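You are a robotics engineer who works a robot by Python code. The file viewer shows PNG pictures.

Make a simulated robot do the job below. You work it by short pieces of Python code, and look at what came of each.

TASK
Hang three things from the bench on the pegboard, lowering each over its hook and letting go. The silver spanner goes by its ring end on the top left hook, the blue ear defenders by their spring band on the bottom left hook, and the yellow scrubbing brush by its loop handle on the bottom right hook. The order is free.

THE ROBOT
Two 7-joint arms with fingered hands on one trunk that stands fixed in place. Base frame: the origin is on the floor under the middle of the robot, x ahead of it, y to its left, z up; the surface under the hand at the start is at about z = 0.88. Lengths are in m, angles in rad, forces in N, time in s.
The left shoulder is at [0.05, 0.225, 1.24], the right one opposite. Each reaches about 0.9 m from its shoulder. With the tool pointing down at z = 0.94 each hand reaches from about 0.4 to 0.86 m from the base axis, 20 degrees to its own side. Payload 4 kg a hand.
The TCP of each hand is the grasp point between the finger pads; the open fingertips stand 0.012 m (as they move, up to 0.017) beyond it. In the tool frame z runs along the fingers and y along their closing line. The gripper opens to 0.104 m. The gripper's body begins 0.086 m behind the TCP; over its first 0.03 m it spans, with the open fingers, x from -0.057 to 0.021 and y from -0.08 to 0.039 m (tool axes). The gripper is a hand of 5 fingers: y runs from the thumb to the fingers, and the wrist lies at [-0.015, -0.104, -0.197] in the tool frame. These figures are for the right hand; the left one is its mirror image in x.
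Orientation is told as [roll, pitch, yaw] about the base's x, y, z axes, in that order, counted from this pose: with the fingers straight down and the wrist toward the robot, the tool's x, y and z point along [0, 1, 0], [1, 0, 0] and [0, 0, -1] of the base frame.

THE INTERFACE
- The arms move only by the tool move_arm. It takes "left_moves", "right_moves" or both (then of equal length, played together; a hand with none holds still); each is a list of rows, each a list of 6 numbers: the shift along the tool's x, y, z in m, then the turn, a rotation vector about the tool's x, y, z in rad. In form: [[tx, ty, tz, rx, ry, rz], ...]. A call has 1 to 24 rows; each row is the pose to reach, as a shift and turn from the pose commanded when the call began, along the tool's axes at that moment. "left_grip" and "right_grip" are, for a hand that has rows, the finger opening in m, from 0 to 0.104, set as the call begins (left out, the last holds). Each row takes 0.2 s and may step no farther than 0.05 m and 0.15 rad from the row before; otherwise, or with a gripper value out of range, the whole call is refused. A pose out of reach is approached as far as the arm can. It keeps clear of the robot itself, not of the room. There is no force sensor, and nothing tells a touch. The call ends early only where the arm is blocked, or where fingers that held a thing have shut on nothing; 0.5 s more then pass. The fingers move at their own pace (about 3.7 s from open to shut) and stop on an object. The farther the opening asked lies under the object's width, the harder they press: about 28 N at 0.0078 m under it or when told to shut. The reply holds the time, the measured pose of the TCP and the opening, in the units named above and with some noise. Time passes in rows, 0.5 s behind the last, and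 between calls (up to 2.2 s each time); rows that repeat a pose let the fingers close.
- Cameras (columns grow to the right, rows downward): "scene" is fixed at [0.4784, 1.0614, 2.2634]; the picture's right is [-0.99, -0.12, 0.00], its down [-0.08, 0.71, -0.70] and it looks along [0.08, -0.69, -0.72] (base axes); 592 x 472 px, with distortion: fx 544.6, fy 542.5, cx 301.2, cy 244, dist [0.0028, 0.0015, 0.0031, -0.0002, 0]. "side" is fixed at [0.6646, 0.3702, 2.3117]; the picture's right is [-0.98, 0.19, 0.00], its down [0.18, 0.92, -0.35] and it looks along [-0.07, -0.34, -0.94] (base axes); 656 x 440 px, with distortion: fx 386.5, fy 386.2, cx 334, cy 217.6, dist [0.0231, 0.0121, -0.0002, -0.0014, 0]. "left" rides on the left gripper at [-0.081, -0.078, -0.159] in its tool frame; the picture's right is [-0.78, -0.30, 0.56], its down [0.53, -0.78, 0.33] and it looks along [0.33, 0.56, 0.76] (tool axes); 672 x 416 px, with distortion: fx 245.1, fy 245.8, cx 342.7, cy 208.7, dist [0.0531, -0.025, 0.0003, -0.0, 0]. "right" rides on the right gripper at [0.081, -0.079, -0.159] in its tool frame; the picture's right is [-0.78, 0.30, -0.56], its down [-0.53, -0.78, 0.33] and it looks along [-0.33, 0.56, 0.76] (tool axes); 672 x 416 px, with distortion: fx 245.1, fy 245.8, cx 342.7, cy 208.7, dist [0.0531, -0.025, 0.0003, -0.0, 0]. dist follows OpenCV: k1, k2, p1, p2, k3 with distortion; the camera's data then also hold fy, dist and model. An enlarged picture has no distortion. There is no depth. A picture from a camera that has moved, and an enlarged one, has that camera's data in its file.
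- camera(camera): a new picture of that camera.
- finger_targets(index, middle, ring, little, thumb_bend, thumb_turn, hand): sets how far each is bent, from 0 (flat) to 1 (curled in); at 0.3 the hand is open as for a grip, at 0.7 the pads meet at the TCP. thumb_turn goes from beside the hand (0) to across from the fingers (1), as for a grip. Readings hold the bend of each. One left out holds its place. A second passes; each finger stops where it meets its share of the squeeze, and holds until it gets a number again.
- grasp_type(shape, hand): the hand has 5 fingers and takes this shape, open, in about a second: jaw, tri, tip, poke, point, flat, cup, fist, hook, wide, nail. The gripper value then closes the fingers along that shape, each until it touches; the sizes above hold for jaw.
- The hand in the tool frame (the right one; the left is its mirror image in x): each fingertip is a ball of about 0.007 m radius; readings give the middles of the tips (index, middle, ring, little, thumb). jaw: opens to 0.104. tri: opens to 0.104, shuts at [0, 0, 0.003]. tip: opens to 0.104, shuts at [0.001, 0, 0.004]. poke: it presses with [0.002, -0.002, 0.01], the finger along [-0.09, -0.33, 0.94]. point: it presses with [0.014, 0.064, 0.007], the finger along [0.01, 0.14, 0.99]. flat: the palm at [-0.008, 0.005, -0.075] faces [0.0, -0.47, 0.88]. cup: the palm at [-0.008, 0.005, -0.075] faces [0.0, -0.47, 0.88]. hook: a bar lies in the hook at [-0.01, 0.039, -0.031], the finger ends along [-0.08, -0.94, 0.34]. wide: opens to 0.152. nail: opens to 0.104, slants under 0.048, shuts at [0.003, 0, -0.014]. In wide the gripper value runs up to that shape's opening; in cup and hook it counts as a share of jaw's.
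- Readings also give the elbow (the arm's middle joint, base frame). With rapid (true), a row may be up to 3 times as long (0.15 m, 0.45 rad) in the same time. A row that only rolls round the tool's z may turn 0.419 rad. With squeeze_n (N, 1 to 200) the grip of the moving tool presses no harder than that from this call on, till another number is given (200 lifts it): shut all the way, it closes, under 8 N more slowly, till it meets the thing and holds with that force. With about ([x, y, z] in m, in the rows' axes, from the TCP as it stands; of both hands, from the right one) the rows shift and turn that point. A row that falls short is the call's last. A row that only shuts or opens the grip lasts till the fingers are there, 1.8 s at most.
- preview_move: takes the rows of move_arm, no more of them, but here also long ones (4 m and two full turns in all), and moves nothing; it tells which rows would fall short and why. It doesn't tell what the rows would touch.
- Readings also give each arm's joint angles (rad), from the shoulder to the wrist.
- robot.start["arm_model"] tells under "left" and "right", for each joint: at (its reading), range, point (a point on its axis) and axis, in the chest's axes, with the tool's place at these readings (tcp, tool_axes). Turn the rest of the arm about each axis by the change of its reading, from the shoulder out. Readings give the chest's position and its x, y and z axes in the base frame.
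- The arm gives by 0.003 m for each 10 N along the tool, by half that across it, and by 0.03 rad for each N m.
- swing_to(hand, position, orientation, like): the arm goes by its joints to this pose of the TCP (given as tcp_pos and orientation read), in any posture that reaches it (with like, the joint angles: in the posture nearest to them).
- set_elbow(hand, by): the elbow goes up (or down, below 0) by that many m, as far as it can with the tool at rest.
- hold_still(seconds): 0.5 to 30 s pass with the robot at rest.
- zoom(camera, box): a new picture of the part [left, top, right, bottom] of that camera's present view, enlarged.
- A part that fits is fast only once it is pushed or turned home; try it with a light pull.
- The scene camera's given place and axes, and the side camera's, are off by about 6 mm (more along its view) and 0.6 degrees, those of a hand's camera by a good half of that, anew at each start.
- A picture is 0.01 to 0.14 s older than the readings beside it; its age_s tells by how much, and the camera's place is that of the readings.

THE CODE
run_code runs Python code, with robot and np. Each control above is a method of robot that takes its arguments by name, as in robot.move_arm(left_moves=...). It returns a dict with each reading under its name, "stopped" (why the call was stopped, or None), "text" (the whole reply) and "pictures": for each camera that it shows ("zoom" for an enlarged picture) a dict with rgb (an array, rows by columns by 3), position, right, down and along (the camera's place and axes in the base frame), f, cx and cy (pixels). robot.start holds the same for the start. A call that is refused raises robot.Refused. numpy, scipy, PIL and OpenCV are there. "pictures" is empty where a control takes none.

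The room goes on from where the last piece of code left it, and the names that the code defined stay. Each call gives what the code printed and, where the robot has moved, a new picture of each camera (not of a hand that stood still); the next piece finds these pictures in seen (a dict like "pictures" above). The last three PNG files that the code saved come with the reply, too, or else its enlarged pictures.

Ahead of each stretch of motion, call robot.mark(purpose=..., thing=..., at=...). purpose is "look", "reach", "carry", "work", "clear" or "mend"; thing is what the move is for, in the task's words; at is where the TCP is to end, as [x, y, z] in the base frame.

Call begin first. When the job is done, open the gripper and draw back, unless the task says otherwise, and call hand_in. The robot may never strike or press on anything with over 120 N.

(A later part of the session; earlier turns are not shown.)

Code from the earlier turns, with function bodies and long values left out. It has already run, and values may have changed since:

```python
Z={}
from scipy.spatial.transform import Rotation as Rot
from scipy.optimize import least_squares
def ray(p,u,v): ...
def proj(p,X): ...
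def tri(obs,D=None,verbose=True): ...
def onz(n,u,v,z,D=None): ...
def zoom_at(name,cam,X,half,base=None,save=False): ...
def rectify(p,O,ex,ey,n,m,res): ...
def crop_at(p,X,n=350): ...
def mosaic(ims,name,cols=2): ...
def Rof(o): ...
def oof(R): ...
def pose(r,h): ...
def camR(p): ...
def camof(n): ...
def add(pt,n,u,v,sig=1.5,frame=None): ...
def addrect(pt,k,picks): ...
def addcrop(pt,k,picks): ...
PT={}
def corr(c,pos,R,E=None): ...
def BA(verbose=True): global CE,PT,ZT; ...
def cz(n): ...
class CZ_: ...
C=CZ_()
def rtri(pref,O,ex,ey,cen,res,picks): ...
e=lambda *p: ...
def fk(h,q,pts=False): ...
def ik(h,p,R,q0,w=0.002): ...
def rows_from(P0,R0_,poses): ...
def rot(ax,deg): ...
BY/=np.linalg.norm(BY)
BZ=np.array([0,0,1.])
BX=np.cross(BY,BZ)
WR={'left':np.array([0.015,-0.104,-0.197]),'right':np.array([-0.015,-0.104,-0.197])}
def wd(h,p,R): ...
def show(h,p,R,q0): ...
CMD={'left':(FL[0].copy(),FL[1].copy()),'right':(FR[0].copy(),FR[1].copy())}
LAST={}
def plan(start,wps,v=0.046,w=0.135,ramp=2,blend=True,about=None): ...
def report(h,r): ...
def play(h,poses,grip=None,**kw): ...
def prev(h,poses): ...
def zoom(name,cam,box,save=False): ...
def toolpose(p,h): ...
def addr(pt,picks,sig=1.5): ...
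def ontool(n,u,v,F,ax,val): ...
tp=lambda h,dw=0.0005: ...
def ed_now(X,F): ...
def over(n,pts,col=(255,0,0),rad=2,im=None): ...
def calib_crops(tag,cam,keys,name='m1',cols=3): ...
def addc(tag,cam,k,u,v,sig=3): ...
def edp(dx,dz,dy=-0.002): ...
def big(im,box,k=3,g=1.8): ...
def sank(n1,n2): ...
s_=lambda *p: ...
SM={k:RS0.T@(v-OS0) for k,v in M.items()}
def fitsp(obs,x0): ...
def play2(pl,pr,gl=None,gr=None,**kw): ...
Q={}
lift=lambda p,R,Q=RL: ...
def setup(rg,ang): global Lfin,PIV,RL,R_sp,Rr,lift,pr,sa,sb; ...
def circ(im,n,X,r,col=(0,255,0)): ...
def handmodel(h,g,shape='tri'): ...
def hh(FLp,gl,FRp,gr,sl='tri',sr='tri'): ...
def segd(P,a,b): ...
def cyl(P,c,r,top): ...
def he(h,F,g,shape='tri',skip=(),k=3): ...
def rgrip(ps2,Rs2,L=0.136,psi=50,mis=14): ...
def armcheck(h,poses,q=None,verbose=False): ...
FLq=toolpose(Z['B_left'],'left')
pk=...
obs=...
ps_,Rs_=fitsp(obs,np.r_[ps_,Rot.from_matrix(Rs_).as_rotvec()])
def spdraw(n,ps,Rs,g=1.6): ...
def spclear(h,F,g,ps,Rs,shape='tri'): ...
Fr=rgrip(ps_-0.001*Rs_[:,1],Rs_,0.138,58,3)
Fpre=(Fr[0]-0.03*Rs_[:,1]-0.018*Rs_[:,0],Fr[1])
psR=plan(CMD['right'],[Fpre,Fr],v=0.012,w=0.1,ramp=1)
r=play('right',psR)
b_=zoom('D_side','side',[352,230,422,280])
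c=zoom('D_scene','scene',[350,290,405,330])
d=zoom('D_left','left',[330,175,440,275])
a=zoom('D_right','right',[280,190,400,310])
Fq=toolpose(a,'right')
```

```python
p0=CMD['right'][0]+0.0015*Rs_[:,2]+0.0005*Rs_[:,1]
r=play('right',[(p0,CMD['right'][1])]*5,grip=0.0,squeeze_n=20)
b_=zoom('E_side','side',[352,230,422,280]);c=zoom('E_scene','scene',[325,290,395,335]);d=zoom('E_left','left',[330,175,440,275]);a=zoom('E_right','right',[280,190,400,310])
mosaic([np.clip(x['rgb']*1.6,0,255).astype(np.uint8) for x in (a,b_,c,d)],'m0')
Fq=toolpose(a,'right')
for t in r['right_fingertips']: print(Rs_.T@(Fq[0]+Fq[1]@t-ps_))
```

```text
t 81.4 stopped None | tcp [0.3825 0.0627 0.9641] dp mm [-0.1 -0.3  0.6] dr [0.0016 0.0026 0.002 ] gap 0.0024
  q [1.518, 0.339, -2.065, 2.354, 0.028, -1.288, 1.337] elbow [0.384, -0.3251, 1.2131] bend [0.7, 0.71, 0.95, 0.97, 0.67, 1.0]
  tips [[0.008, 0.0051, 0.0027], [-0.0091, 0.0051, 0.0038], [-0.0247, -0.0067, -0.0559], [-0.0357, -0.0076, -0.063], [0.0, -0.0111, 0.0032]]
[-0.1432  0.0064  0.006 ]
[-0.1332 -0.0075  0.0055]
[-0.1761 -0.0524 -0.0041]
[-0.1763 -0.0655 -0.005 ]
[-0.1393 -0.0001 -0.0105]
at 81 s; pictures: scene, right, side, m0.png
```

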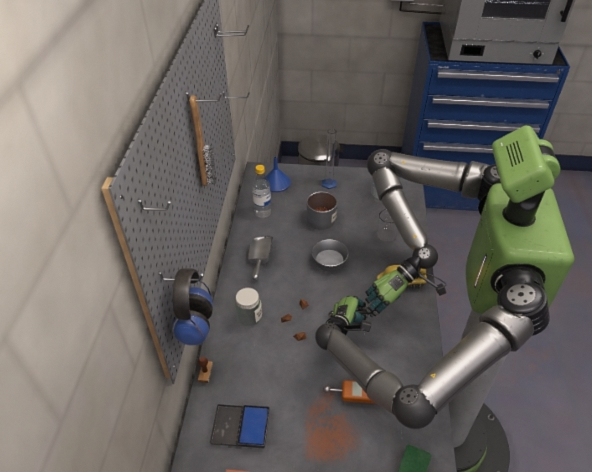

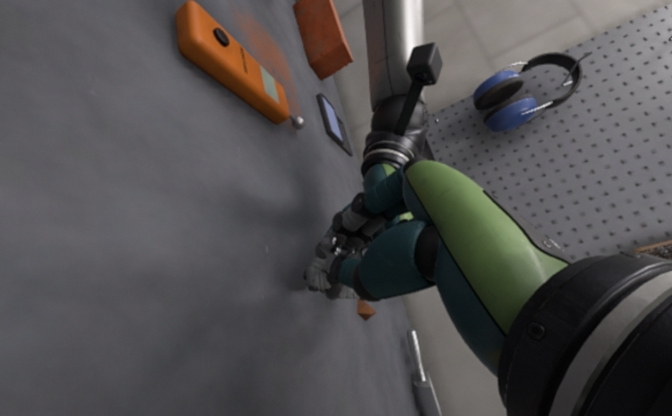

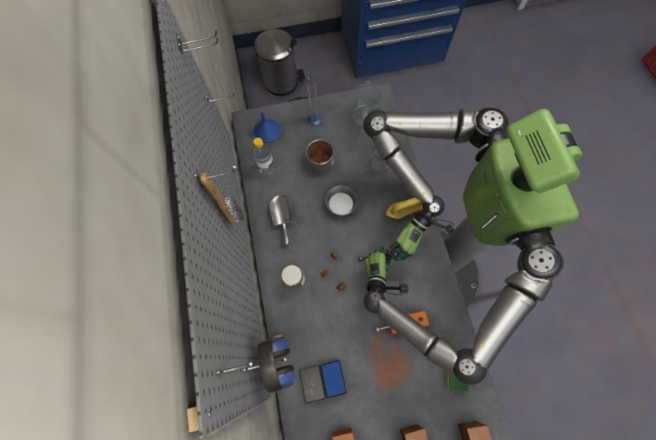

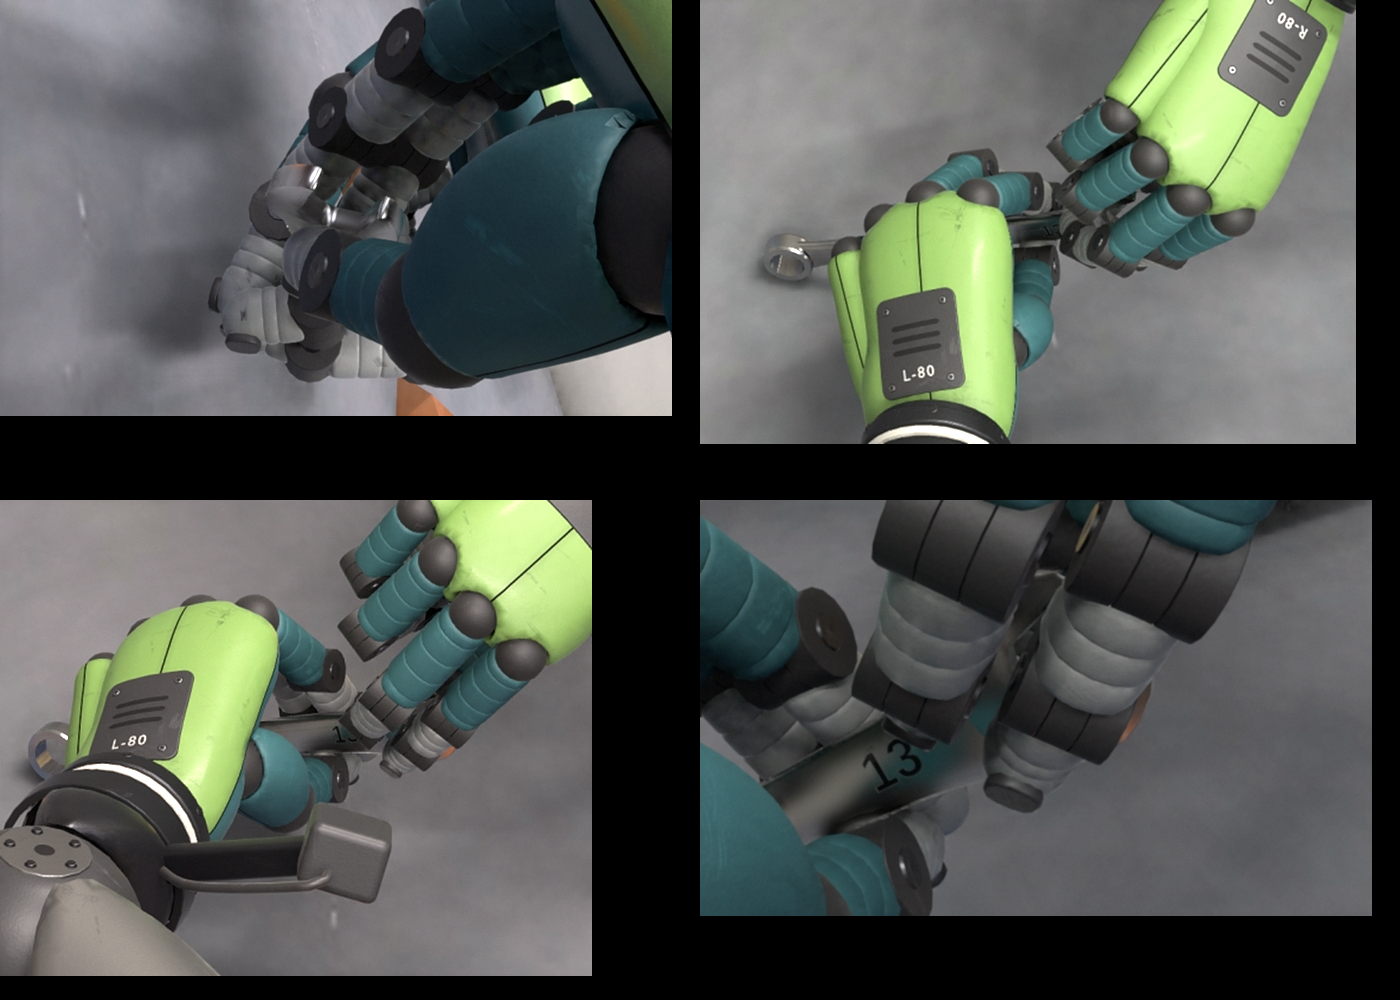

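```python
FRh=toolpose(Z['E_right'],'right')
d,lat,n=Rs_.T
RLg=np.array([d,-n,lat]).T
for L in(0.085,0.09,0.095):
    Fg=(ps_+Rs_@[-L,0,-0.001]-RLg@[0,0,0.0033],RLg)
    print(L,Fg[0],Fg[0]+RLg@WR['left'],hh(Fg,0.03,FRh,0.003),hh(Fg,0.003,FRh,0.003),hh(Fg,0.003,FRh,0.03),he('left',Fg,0.03))
L=0.09;Fg=(ps_+Rs_@[-L,0,-0.001]-RLg@[0,0,0.0033],RLg)
print('turn',np.degrees(Rot.from_matrix(CMD['left'][1].T@RLg).as_rotvec()))
psL=[CMD['left']]*2+plan(CMD['left'],[Fg],v=0.01,w=0.1,ramp=2)
for i,F in enumerate(psL):
    g=min(0.032,0.005*(i+1));print(hh(F,g,FRh,0.003),spclear('left',F,g,ps_,Rs_),he('left',F,g,k=1))
qg=armcheck('left',psL);prev('left',psL)
def armarm(ql,qr):
    A=fk('left',ql,True)[2];B=fk('right',qr,True)[2]
    return min(segd(np.linspace(A[3],A[5],20),B[3],B[5]).min(),segd(np.linspace(A[3],A[5],20),B[2],B[3]).min())
print('forearm axes apart',armarm(qg,LAST['right']['right_joint angles']))
RG=np.array([0.09,0,0.0033])
def Rhang(a,gam,yaw=0):
    R=np.array([BZ,BX,BY]).T
    return rot(BZ,-yaw)@rot(BY,a)@rot(BX,gam)@R
for a in(10,30,45,60):
    ring=PT['h1_tip']+[0,0,0.01] if a>=30 else PT['h1_bend']+0.015*BX
    print(a,[round(wd('left',ring-Rhang(a,g)@RG,Rhang(a,g)),3) for g in(0,15,30,45,60,75)])
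```

```text
0.085 [0.4293 0.0502 0.9354] [0.5531 0.0302 1.1202] (np.float64(31.5), 'idx_tip', 'th_tip') (np.float64(28.0), 'idx_tip', 'mid_tip') (np.float64(30.6), 'th_tip', 'mid_tip') [(32, 'table', 'mid_tip'), (127, 'bowl', 'rng'), (132, 'brush', 'idx')]
0.09 [0.4251 0.0512 0.938 ] [0.5489 0.0312 1.1227] (np.float64(26.8), 'idx_tip', 'th_tip') (np.float64(23.6), 'idx_tip', 'mid_tip') (np.float64(25.7), 'th_tip', 'mid_tip') [(34, 'table', 'mid_tip'), (130, 'bowl', 'rng'), (130, 'brush', 'idx')]
0.095 [0.4209 0.0521 0.9405] [0.5447 0.0322 1.1252] (np.float64(22.1), 'idx_tip', 'th_tip') (np.float64(19.1), 'idx_tip', 'th_tip') (np.float64(20.8), 'th_tip', 'mid_tip') [(37, 'table', 'mid_tip'), (129, 'brush', 'mid'), (133, 'bowl', 'rng')]
turn [53.7768  1.3546  6.5421]
(np.float64(13.8), 'idx', 'th_tip') (-0.7, 'lit') [(32, 'table', 'th_tip')]
(np.float64(14.7), 'idx', 'th_tip') (-0.7, 'lit') [(31, 'table', 'th_tip')]
(np.float64(14.6), 'idx', 'lit') (-0.0, 'lit') [(31, 'table', 'th_tip')]
(np.float64(15.0), 'idx', 'lit') (1.6, 'lit') [(31, 'table', 'th_tip')]
(np.float64(16.5), 'palm', 'lit') (4.6, 'lit') [(33, 'table', 'th_tip')]
(np.float64(18.1), 'palm', 'lit') (7.6, 'lit') [(35, 'table', 'th_tip')]
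(np.float64(20.7), 'palm', 'lit') (9.0, 'th_tip') [(36, 'table', 'mid_tip')]
(np.float64(23.5), 'th', 'mid_tip') (7.3, 'th_tip') [(36, 'table', 'mid_tip')]
(np.float64(24.0), 'th_tip', 'mid_tip') (6.6, 'th_tip') [(35, 'table', 'mid_tip')]
(np.float64(24.7), 'th_tip', 'mid_tip') (6.9, 'th_tip') [(35, 'table', 'mid_tip')]
(np.float64(25.9), 'th_tip', 'mid_tip') (8.2, 'th_tip') [(34, 'table', 'mid_tip')]
(np.float64(26.8), 'idx_tip', 'th_tip') (10.2, 'th_tip') [(34, 'table', 'mid_tip')]
(np.float64(27.0), 'idx_tip', 'th_tip') (11.4, 'th_tip') [(34, 'table', 'mid_tip')]
(np.float64(27.1), 'idx_tip', 'th_tip') (12.0, 'th_tip') [(34, 'table', 'mid_tip')]
left arm clearance [(61, 'trunk'), (85, 'meter'), (112, 'table'), (219, 'bowl')] q end [ 1.58  0.27 -1.94  1.39  2.19 -1.43 -0.77] limit margin [1.39 0.67 0.63 0.89 0.32 0.58 1.94] max step 0.06 elbow [0.3925 0.2996 1.2361]
14 rows; every row is in reach
left fingertips at the last pose, as now bent (base frame): [[0.415, 0.051, 0.937], [0.432, 0.049, 0.932], [0.471, 0.015, 0.978], [0.483, 0.01, 0.977], [0.425, 0.054, 0.939]]
forearm axes apart 0.3048173145376747
10 [np.float64(0.735), np.float64(0.706), np.float64(0.683), np.float64(0.669), np.float64(0.665), np.float64(0.672)]
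30 [np.float64(0.735), np.float64(0.69), np.float64(0.653), np.float64(0.627), np.float64(0.617), np.float64(0.624)]
45 [np.float64(0.753), np.float64(0.702), np.float64(0.659), np.float64(0.63), np.float64(0.617), np.float64(0.623)]
60 [np.float64(0.778), np.float64(0.726), np.float64(0.682), np.float64(0.651), np.float64(0.638), np.float64(0.644)]
at 81 s; pictures: scene, side
```

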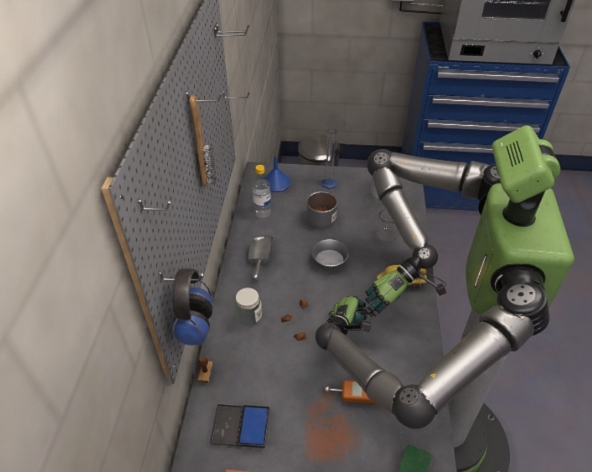

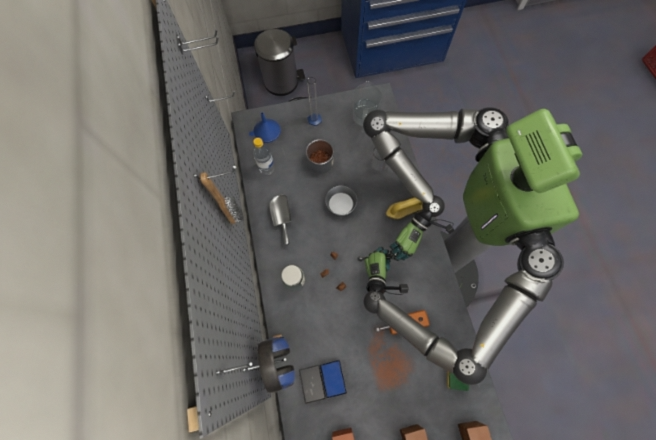

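```python
L=0.097;Fg=(ps_+Rs_@[-L,0,-0.001]-RLg@[0,0,0.0033],RLg)
psL=[(CMD['left'][0]+CMD['left'][1]@[0,0,-0.0005],CMD['left'][1])]+plan(CMD['left'],[Fg],v=0.01,w=0.1,ramp=2)
robot.mark(purpose='mend',thing='silver spanner',at=[float(x) for x in Fg[0]])
r=play('left',psL,grip=0.028,squeeze_n=22)
b_=zoom('F_side','side',[345,225,425,285]);c=zoom('F_scene','scene',[320,290,395,340]);d=zoom('F_left','left',[240,200,420,340]);a=zoom('F_right','right',[260,190,420,350])
mosaic([np.clip(x['rgb']*1.6,0,255).astype(np.uint8) for x in (a,b_,c,d)],'m0')
```

```text
t 85.2 stopped None | tcp [0.4186 0.0519 0.9425] dp mm [-0.6 -0.6  1. ] dr [ 0.006  -0.      0.0007] gap 0.0267
  q [1.55, 0.293, -1.873, 1.421, 2.133, -1.463, -0.731] elbow [0.3884, 0.3092, 1.2273] bend [0.59, 0.59, 0.95, 0.96, 0.6, 1.0]
  tips [[-0.0091, 0.0206, 0.0035], [0.0086, 0.0209, 0.004], [0.0245, -0.0071, -0.0557], [0.0369, -0.0071, -0.0615], [0.0002, -0.0217, 0.0028]]
at 85 s; pictures: scene, left, side, m0.png
```

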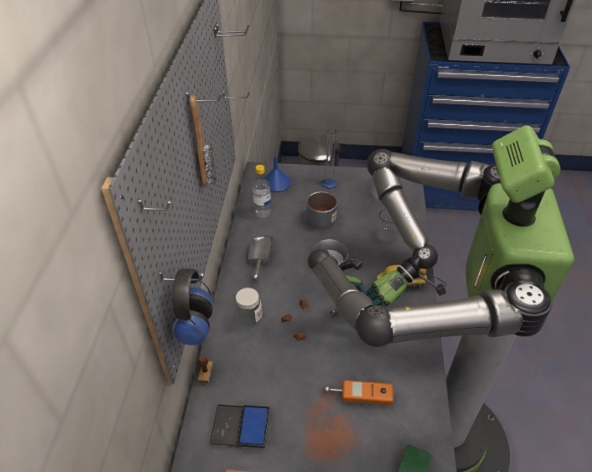

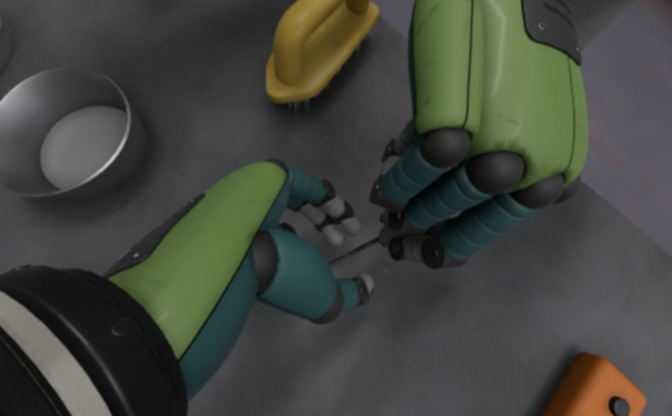

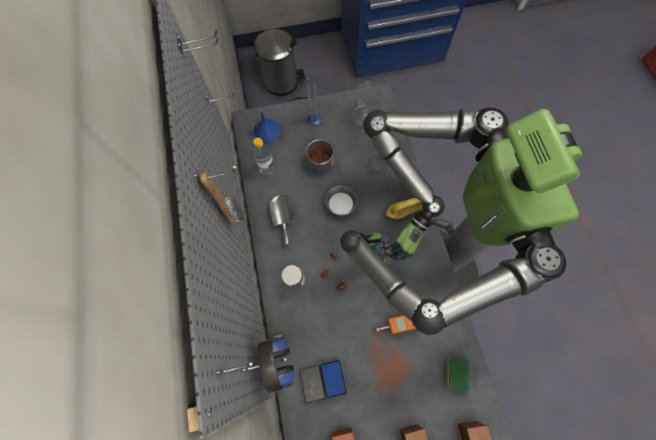

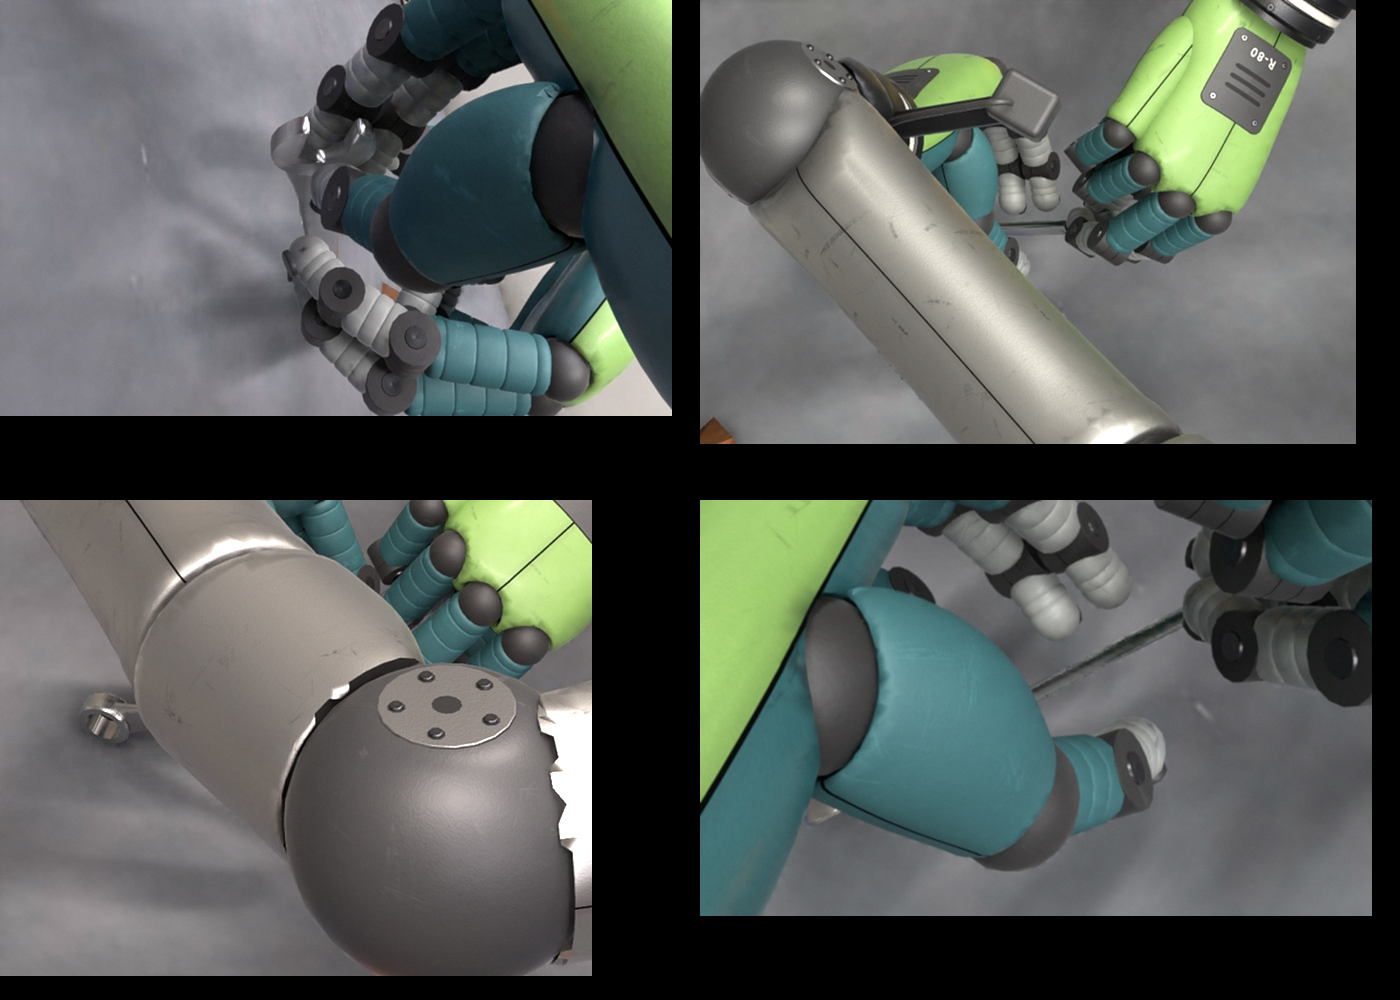

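```python
print(LAST['left']['right_fingertips'],LAST['left']['right_finger_gap'],LAST['left']['right_bend'])
b_=zoom('G_side','side',[375,235,420,265]);c=zoom('G_scene','scene',[320,300,350,325]);d=zoom('G_left','left',[310,210,410,300]);a=zoom('G_right','right',[295,220,375,300])
mosaic([np.clip(x['rgb']*1.8,0,255).astype(np.uint8) for x in (a,b_,c,d)],'m0')
```

```text
[[0.0078, 0.0037, 0.0031], [-0.0098, 0.0045, 0.0045], [-0.0256, -0.0036, -0.0663], [-0.0367, -0.0053, -0.071], [-0.0023, -0.0077, 0.0023]] 0.0011 [0.71, 0.71, 1.0, 1.0, 0.68, 1.0]
at 85 s; pictures: m0.png
```

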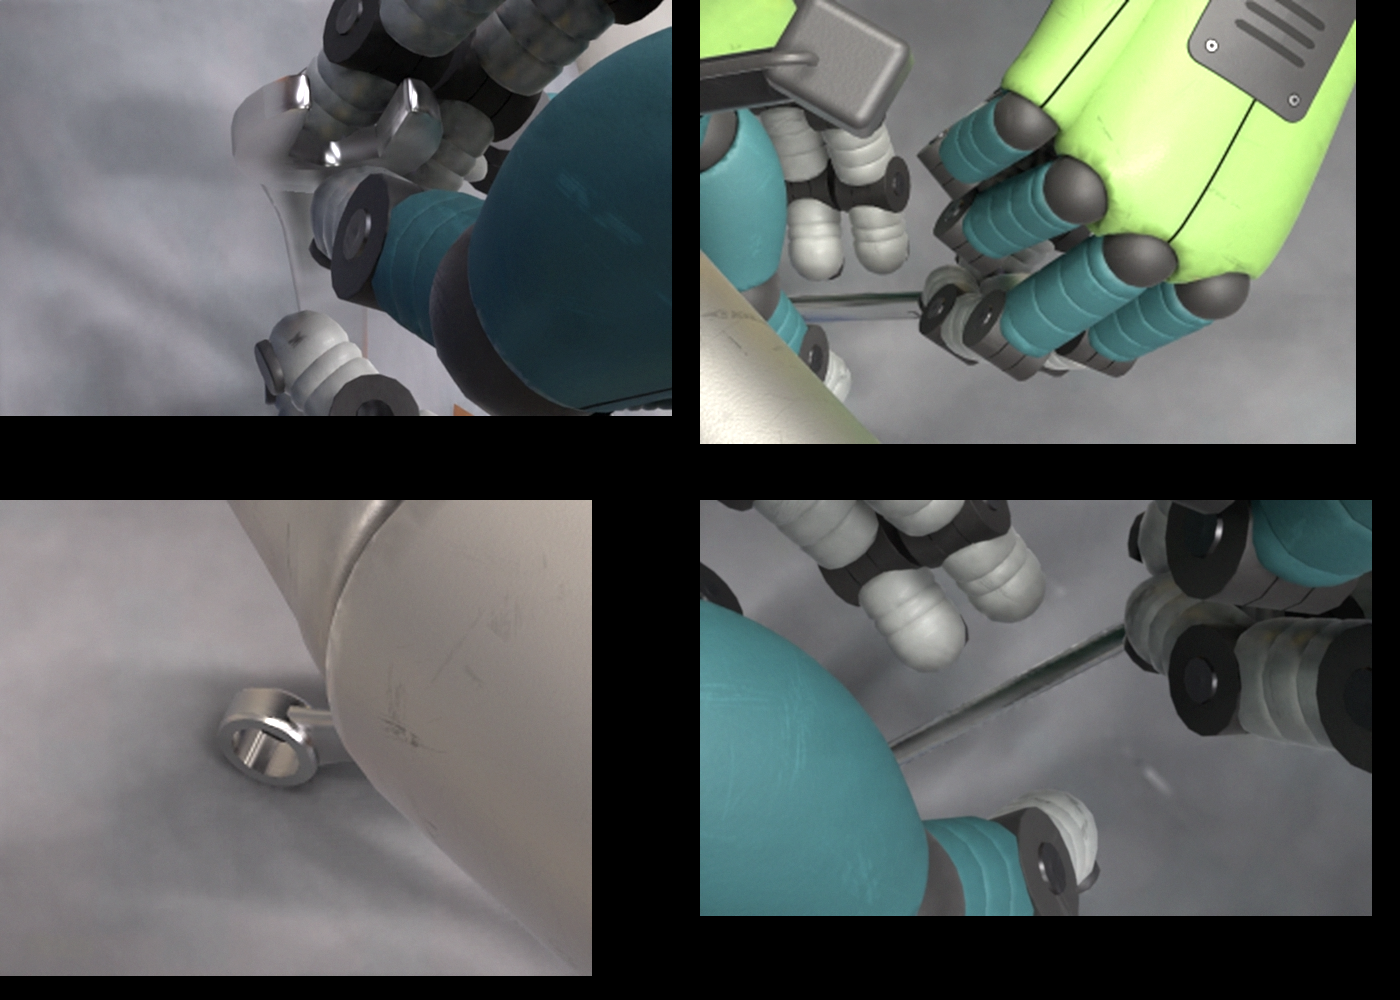

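```python
def fitsp2(x0,pts=(),lines=(),circs=()):
    t=np.linspace(0,2*np.pi,721)
    cams={n:C[n] for n in {o[1] for o in pts}|{o[0] for o in lines}|{o[0] for o in circs}}
    def f(x):
        R=Rot.from_rotvec(x[3:]).as_matrix();r=[]
        for k,n,u,v,s in pts: r+=list((proj(cams[n],x[:3]+R@(SM[k] if isinstance(k,str) else np.array(k)))-[u,v])/s)
        for n,u,v,s in lines:
            a=proj(cams[n],x[:3]+R@[-0.08,0,-0.0006]);b=proj(cams[n],x[:3]+R@[-0.12,0,-0.0009]);e=(b-a)/np.linalg.norm(b-a)
            r.append((e[0]*(v-a[1])-e[1]*(u-a[0]))/s)
        for n,rad,zf,uvs,s in circs:
            for u,v in uvs:
                o,dd=ray(cams[n],u,v);o=R.T@(o-x[:3]);dd=R.T@dd;X=o+dd*(zf-o[2])/dd[2];a=np.arctan2(X[1],X[0])
                P=lambda a:proj(cams[n],x[:3]+R@[rad*np.cos(a),rad*np.sin(a),zf]);p=P(a);e=P(a+0.01)-P(a-0.01);e/=np.linalg.norm(e)
                r.append((e[0]*(v-p[1])-e[1]*(u-p[0]))/s)
        return np.array(r)
    s=least_squares(f,x0,x_scale=[.001]*3+[.02]*3,loss='soft_l1');print('res',np.round(s.fun,1),'sd',np.sqrt(np.diag(np.linalg.pinv(s.jac.T@s.jac))))
    return s.x[:3],Rot.from_rotvec(s.x[3:]).as_matrix()
x0=np.r_[ps_,Rot.from_matrix(Rs_@rot([1,0,0],-30)).as_rotvec()]
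ps3,Rs3=fitsp2(x0,pts=[('ring','G_scene',267,252,2),('j1','G_right',412,81,6),('j2','G_right',303,76,6)],
 lines=[('G_left',195,254,5),('G_left',425,138,5),('G_side',100,308,2),('G_side',215,305,2)],
 circs=[('G_scene',0.0105,0.0042,[(217,238),(283,286),(317,266),(252,217),(238,271),(297,233)],2)])
print(ps3,np.degrees(Rot.from_matrix(Rs3).as_euler('xyz')))
FLq=toolpose(Z['G_left'],'left')
for L in(0,0.088,0.097,0.106): print(L,FLq[1].T@(ps3+Rs3@[-L,0,-0.0007]-FLq[0]))
d,lat,n=Rs3.T;RLg=np.array([d,-n,lat]).T
print('turn',np.degrees(Rot.from_matrix(CMD['left'][1].T@RLg).as_rotvec()))
for back in(0,8,15):
    Rq=RLg@rot([1,0,0],-back);Fg=(ps3+Rs3@[-0.097,0,-0.0007]-Rq@[0,0,0.0033],Rq)
    ps=plan(CMD['left'],[Fg],v=0.01,w=0.14,ramp=1)
    print(back,len(ps),Fg[0]+Rq@WR['left'],hh(Fg,0.028,FRh,0),hh(Fg,0.003,FRh,0.03),he('left',Fg,0.028));armcheck('left',ps);prev('left',ps)
```

```text
res [ 0.  -0.2  0.1  0.1  0.1  0.3 -0.3  1.8 -1.5  0.   0.7 -0.2  0.6 -0.2  1.   0.9] sd [0.0003 0.002  0.0027 0.0309 0.025  0.0104]
[0.4975 0.0324 0.8951] [-89.9291  27.2817 -15.7   ]
0 [ 0.0913  0.0057 -0.0009]
0.088 [0.0035 0.0046 0.0047]
0.097 [-0.0055  0.0044  0.0053]
0.106 [-0.0145  0.0043  0.0059]
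turn [-24.2865   3.4267   1.5628]
0 5 [0.5437 0.1265 1.1108] (np.float64(16.7), 'idx_tip', 'th_tip') (np.float64(13.5), 'th', 'mid_tip') [(47, 'table', 'mid_tip'), (140, 'brush', 'mid'), (165, 'bowl', 'mid')]
left arm clearance [(67, 'trunk'), (178, 'meter'), (189, 'table'), (230, 'bowl')] q end [ 1.42  0.54 -1.73  1.52  2.26 -1.27 -0.9 ] limit margin [1.43 0.73 0.71 0.99 0.6  0.57 2.1 ] max step 0.06 elbow [0.3568 0.3874 1.1908]
5 rows; every row is in reach
left fingertips at the last pose, as now bent (base frame): [[0.401, 0.037, 0.943], [0.416, 0.032, 0.935], [0.464, 0.048, 0.981], [0.477, 0.045, 0.981], [0.42, 0.076, 0.94]]
8 6 [0.5437 0.1544 1.0963] (np.float64(14.9), 'idx', 'lit') (np.float64(14.1), 'th', 'mid_tip') [(49, 'table', 'th_tip'), (146, 'brush', 'mid'), (169, 'bowl', 'mid')]
left arm clearance [(67, 'trunk'), (157, 'meter'), (174, 'table'), (230, 'bowl')] q end [ 1.36  0.6  -1.68  1.53  2.33 -1.23 -0.97] limit margin [1.43 0.73 0.71 0.99 0.54 0.57 2.04] max step 0.07 elbow [0.3434 0.4056 1.175 ]
6 rows; every row is in reach
left fingertips at the last pose, as now bent (base frame): [[0.402, 0.036, 0.946], [0.417, 0.032, 0.937], [0.465, 0.056, 0.979], [0.479, 0.054, 0.979], [0.419, 0.076, 0.937]]
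15 6 [0.5419 0.1772 1.0809] (np.float64(12.9), 'idx', 'lit') (np.float64(12.6), 'idx', 'lit') [(46, 'table', 'th_tip'), (150, 'brush', 'mid'), (150, 'meter', 'wrist')]
left arm clearance [(67, 'trunk'), (138, 'meter'), (159, 'table'), (232, 'bowl')] q end [ 1.3   0.64 -1.63  1.53  2.39 -1.2  -1.03] limit margin [1.43 0.74 0.72 0.99 0.47 0.58 1.97] max step 0.08 elbow [0.3308 0.4192 1.1605]
6 rows; every row is in reach
left fingertips at the last pose, as now bent (base frame): [[0.403, 0.037, 0.948], [0.419, 0.032, 0.94], [0.466, 0.063, 0.977], [0.479, 0.062, 0.977], [0.418, 0.076, 0.935]]
at 85 s; pictures: scene, side
```

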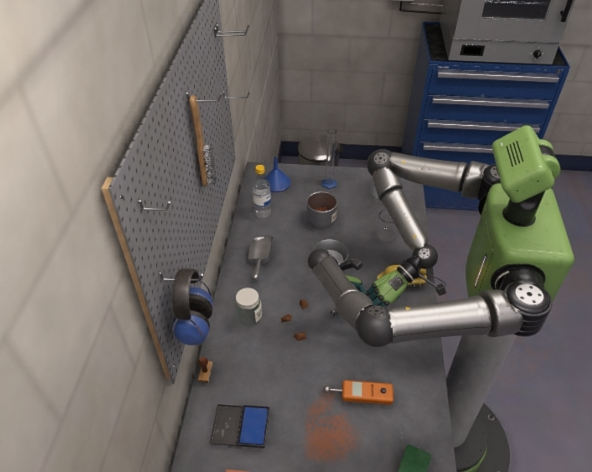

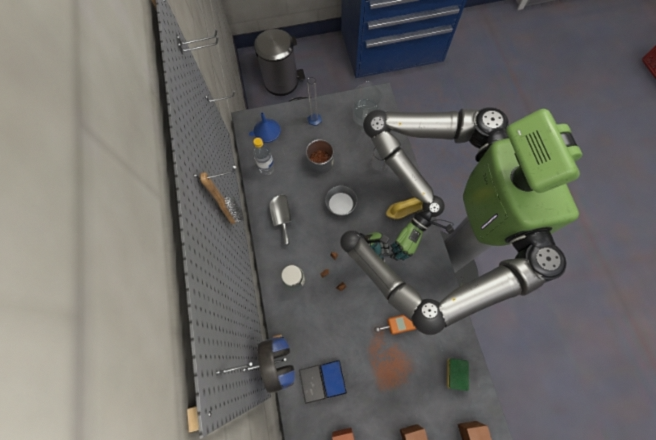

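```python
ps3,Rs3=fitsp2(x0,pts=[('ring','G_scene',267,252,2),('j1','G_right',412,81,6),('j2','G_right',303,76,6)],
 lines=[('G_left',195,254,6),('G_left',425,138,6),('G_side',100,308,2),('G_side',215,305,2),('G_right',331,310,5)],
 circs=[('G_scene',0.0105,0.0042,[(217,238),(283,286),(317,266),(252,217),(238,271),(297,233)],2)])
print(ps3,np.degrees(Rot.from_matrix(Rs3).as_euler('xyz')))
for L in(0,0.088,0.097,0.106): print(L,FLq[1].T@(ps3+Rs3@[-L,0,-0.0007]-FLq[0]))
def spdraw2(n,ps,Rs):
    im=spdraw(n,ps,Rs,1.8)
    return over(n,[ps+Rs@[-L,s*np.interp(L,[0.02,0.09,0.12,0.135],[0.0055,0.0063,0.0072,0.0088]),-0.0007] for L in np.arange(0.02,0.135,0.005) for s in(-1,1)],(255,255,0),1.2,im)
mosaic([spdraw2(n,ps3,Rs3) for n in('G_right','G_side','G_scene','F_left')],'m0')
```

```text
res [ 0.1 -0.1 -0.1  0.3  0.1  0.3  0.4  1.4 -1.1 -0.4 -1.3  1.  -0.3  0.7 -0.1  1.3  1.2] sd [0.0003 0.002  0.0026 0.0316 0.0245 0.0108]
[0.4974 0.0306 0.8926] [-90.2202  27.9856 -16.7248]
0 [0.0929 0.0082 0.0001]
0.088 [0.0051 0.0053 0.0053]
0.097 [-0.0039  0.005   0.0058]
0.106 [-0.0129  0.0047  0.0064]
at 85 s; pictures: m0.png
```

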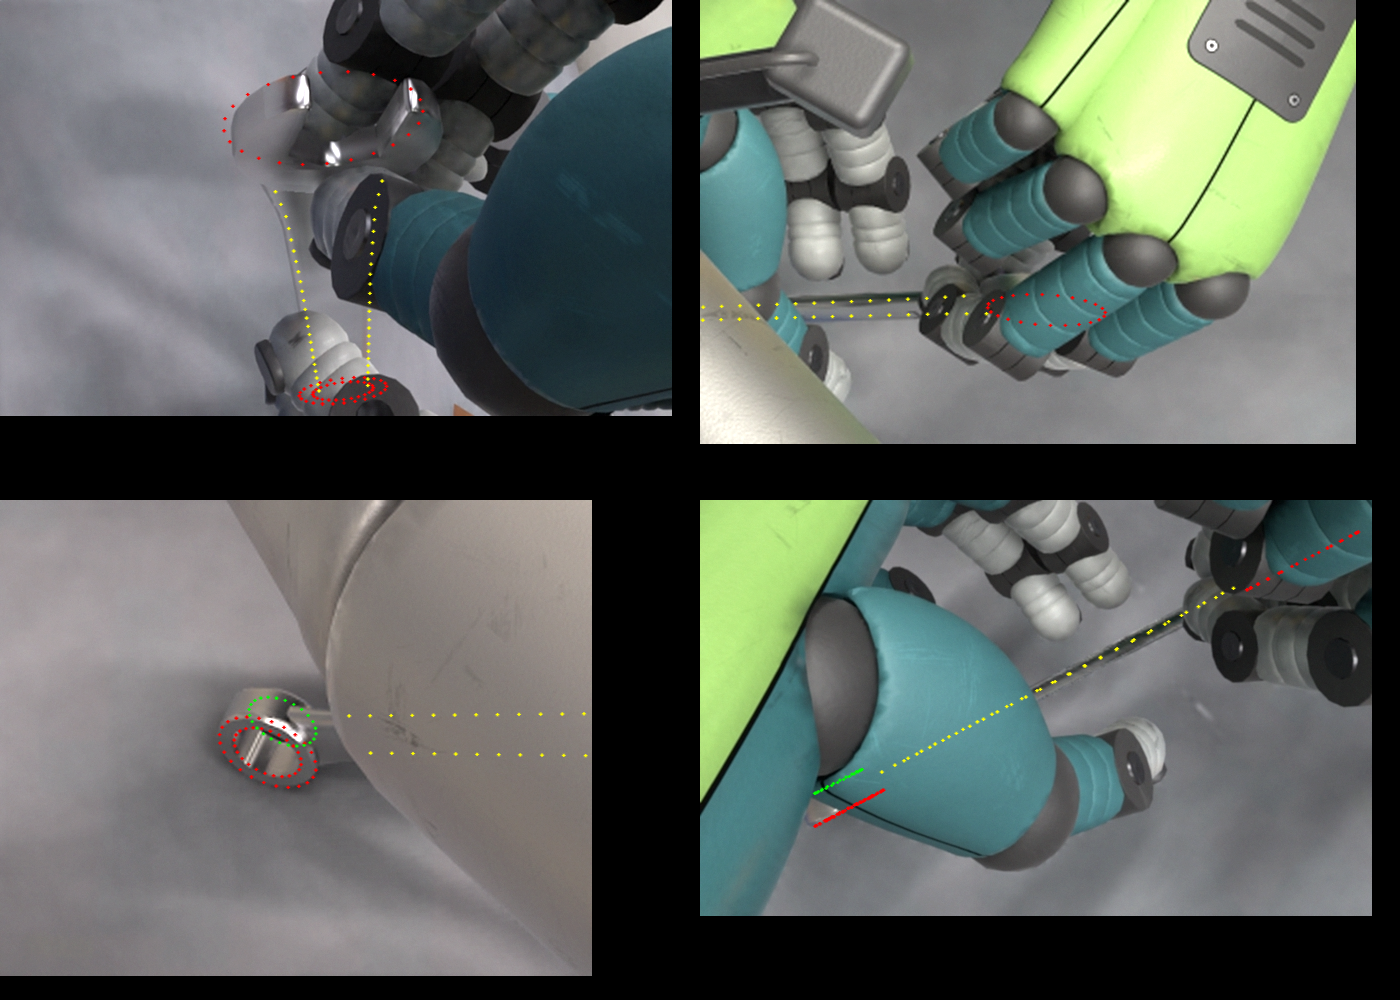

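```python
d,lat,n=Rs3.T;RLg=np.array([d,-n,lat]).T
Fg=(ps3+Rs3@[-0.095,0.0005,-0.0005]-RLg@[0,0,0.003],RLg)
ps=plan(CMD['left'],[Fg],v=0.01,w=0.145,ramp=1)
robot.mark(purpose='mend',thing='silver spanner',at=[float(x) for x in Fg[0]])
r=play('left',ps)
a=zoom('H0_left','left',[310,210,410,300])
print('right',r['right_fingertips'],r['right_finger_gap'])
if not r['stopped']:
    r=play('left',[Fg]*4,grip=0.0,squeeze_n=20)
b_=zoom('H_scene','scene',[320,290,395,340]);d=zoom('H_left','left',[310,210,410,300]);c=zoom('H_right','right',[285,210,385,320])
mosaic([np.clip(x['rgb']*1.7,0,255).astype(np.uint8) for x in (a,b_,c,d)],'m0')
```

```text
t 86.4 stopped None | tcp [0.4189 0.0539 0.9394] dp mm [ 0.8  0.  -0. ] dr [-0.0021  0.0022  0.0019] gap 0.0267
  q [1.41, 0.52, -1.723, 1.491, 2.269, -1.295, -0.918] elbow [0.3586, 0.383, 1.1883] bend [0.59, 0.59, 0.95, 0.96, 0.6, 1.0]
  tips [[-0.0091, 0.0206, 0.0035], [0.0086, 0.0209, 0.004], [0.0245, -0.0071, -0.0557], [0.0369, -0.0071, -0.0615], [0.0002, -0.0217, 0.0028]]
right [[0.0078, 0.0037, 0.0031], [-0.0098, 0.0045, 0.0045], [-0.0256, -0.0036, -0.0663], [-0.0367, -0.0053, -0.071], [-0.0021, -0.0081, 0.0018]] 0.0018
t 88.5 stopped None | tcp [0.4188 0.0539 0.9409] dp mm [0.7 0.  1.5] dr [-0.0001  0.0017  0.0039] gap 0.0004
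  q [1.412, 0.52, -1.723, 1.491, 2.269, -1.297, -0.916] elbow [0.3586, 0.383, 1.1883] bend [0.69, 0.7, 1.0, 1.0, 0.7, 1.0]
  tips [[-0.0099, 0.0058, 0.0039], [0.0089, 0.0076, 0.0039], [0.0244, -0.0071, -0.0631], [0.036, -0.0075, -0.0679], [-0.0001, -0.0054, 0.0023]]
at 89 s; pictures: scene, left, side, m0.png
```

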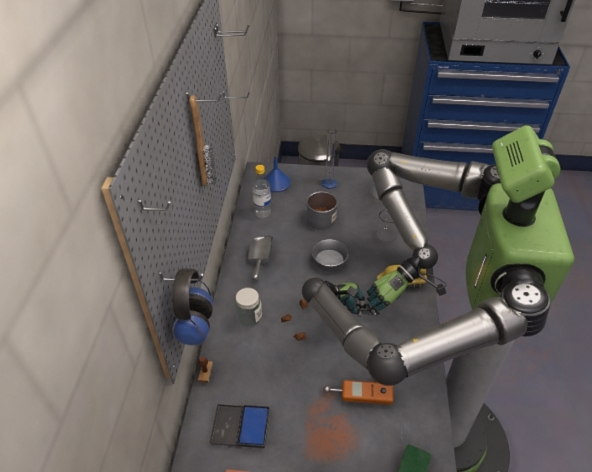

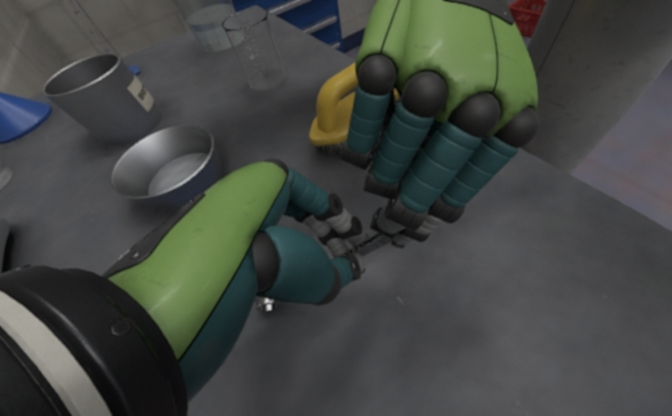

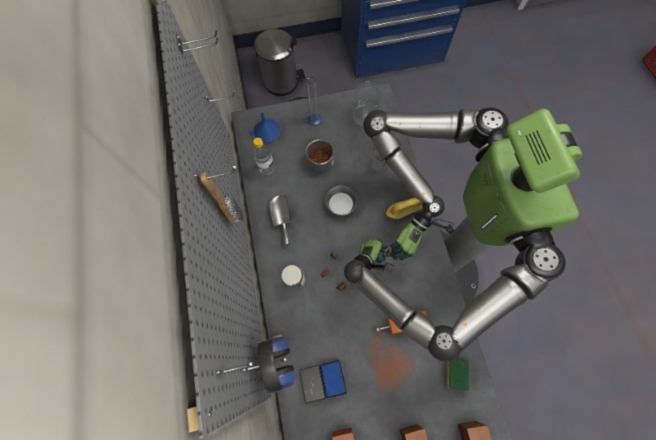

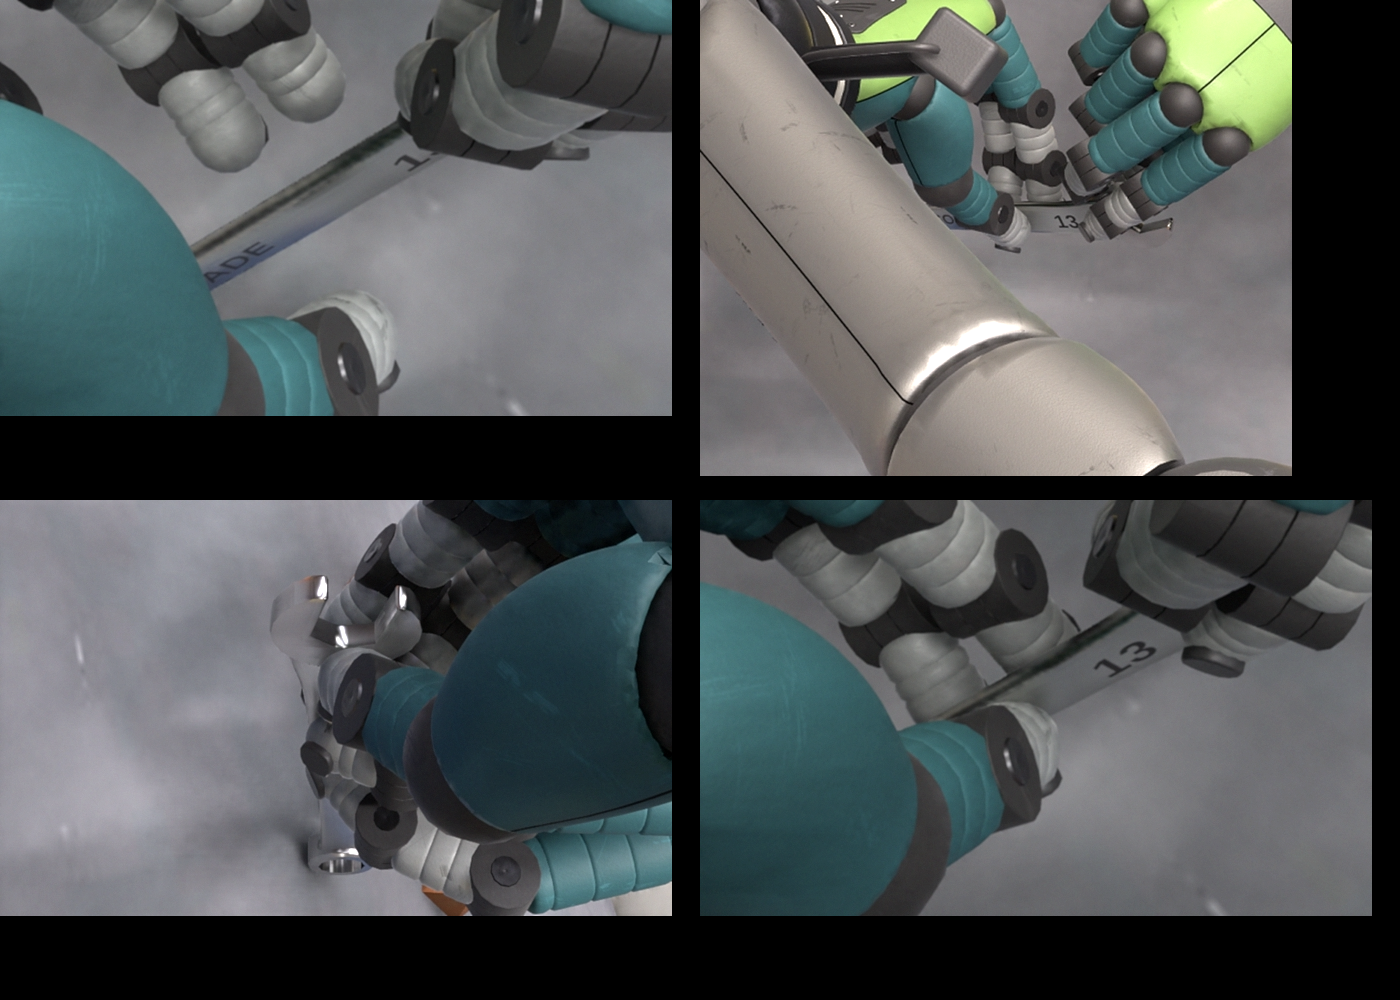

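```python
p0,Rq=CMD['right'];upv=-Rs3[:,1];bk=-Rs3[:,0]
ps=[(p0+0.0005*upv,Rq),(p0+0.002*upv+0.001*bk,Rq),(p0+0.004*upv+0.003*bk,Rq)]+[(p0+s*(0.035*upv+0.025*bk),Rq) for s in(0.3,0.58,0.85,1)]
Fl_=toolpose(seen['left'],'left')
print([(hh(Fl_,0,F,0.02)[0],he('right',F,0.02,k=1)) for F in ps])
robot.mark(purpose='clear',thing='silver spanner',at=[float(x) for x in ps[-1][0]])
r=play('right',ps,grip=0.05)
print('left',r['left_fingertips'],r['left_finger_gap'])
b_=zoom('I_scene','scene',[320,290,395,340]);d=zoom('I_left','left',[310,190,450,300]);c=zoom('I_right','right',[250,180,390,330]);a=zoom('I_side','side',[345,225,425,285])
mosaic([np.clip(x['rgb']*1.7,0,255).astype(np.uint8) for x in (a,b_,c,d)],'m0')
```

```text
[(np.float64(17.9), [(48, 'trunk', 'cam')]), (np.float64(18.5), [(48, 'trunk', 'cam')]), (np.float64(20.1), [(47, 'trunk', 'cam')]), (np.float64(23.6), [(46, 'trunk', 'cam')]), (np.float64(28.2), [(45, 'trunk', 'cam')]), (np.float64(34.0), [(43, 'trunk', 'cam')]), (np.float64(37.7), [(42, 'trunk', 'cam')])]
t 91.7 stopped None | tcp [0.377  0.0659 1.0051] dp mm [-0.2  1.1 -1.1] dr [0.0017 0.0047 0.0017] gap 0.0494
  q [1.599, 0.339, -1.983, 2.417, 0.161, -1.319, 1.314] elbow [0.3873, -0.3254, 1.2412] bend [0.5, 0.51, 0.95, 0.96, 0.5, 1.0]
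  tips [[0.0093, 0.032, 0.0047], [-0.0086, 0.0323, 0.0037], [-0.0255, -0.0076, -0.0558], [-0.0363, -0.008, -0.0617], [0.0003, -0.0328, 0.0035]]
left [[-0.008, 0.0069, 0.0032], [0.0079, 0.0083, 0.004], [0.0248, -0.005, -0.0664], [0.0375, -0.0057, -0.0703], [-0.0001, -0.0054, 0.0023]] 0.0004
at 92 s; pictures: scene, right, side, m0.png
```

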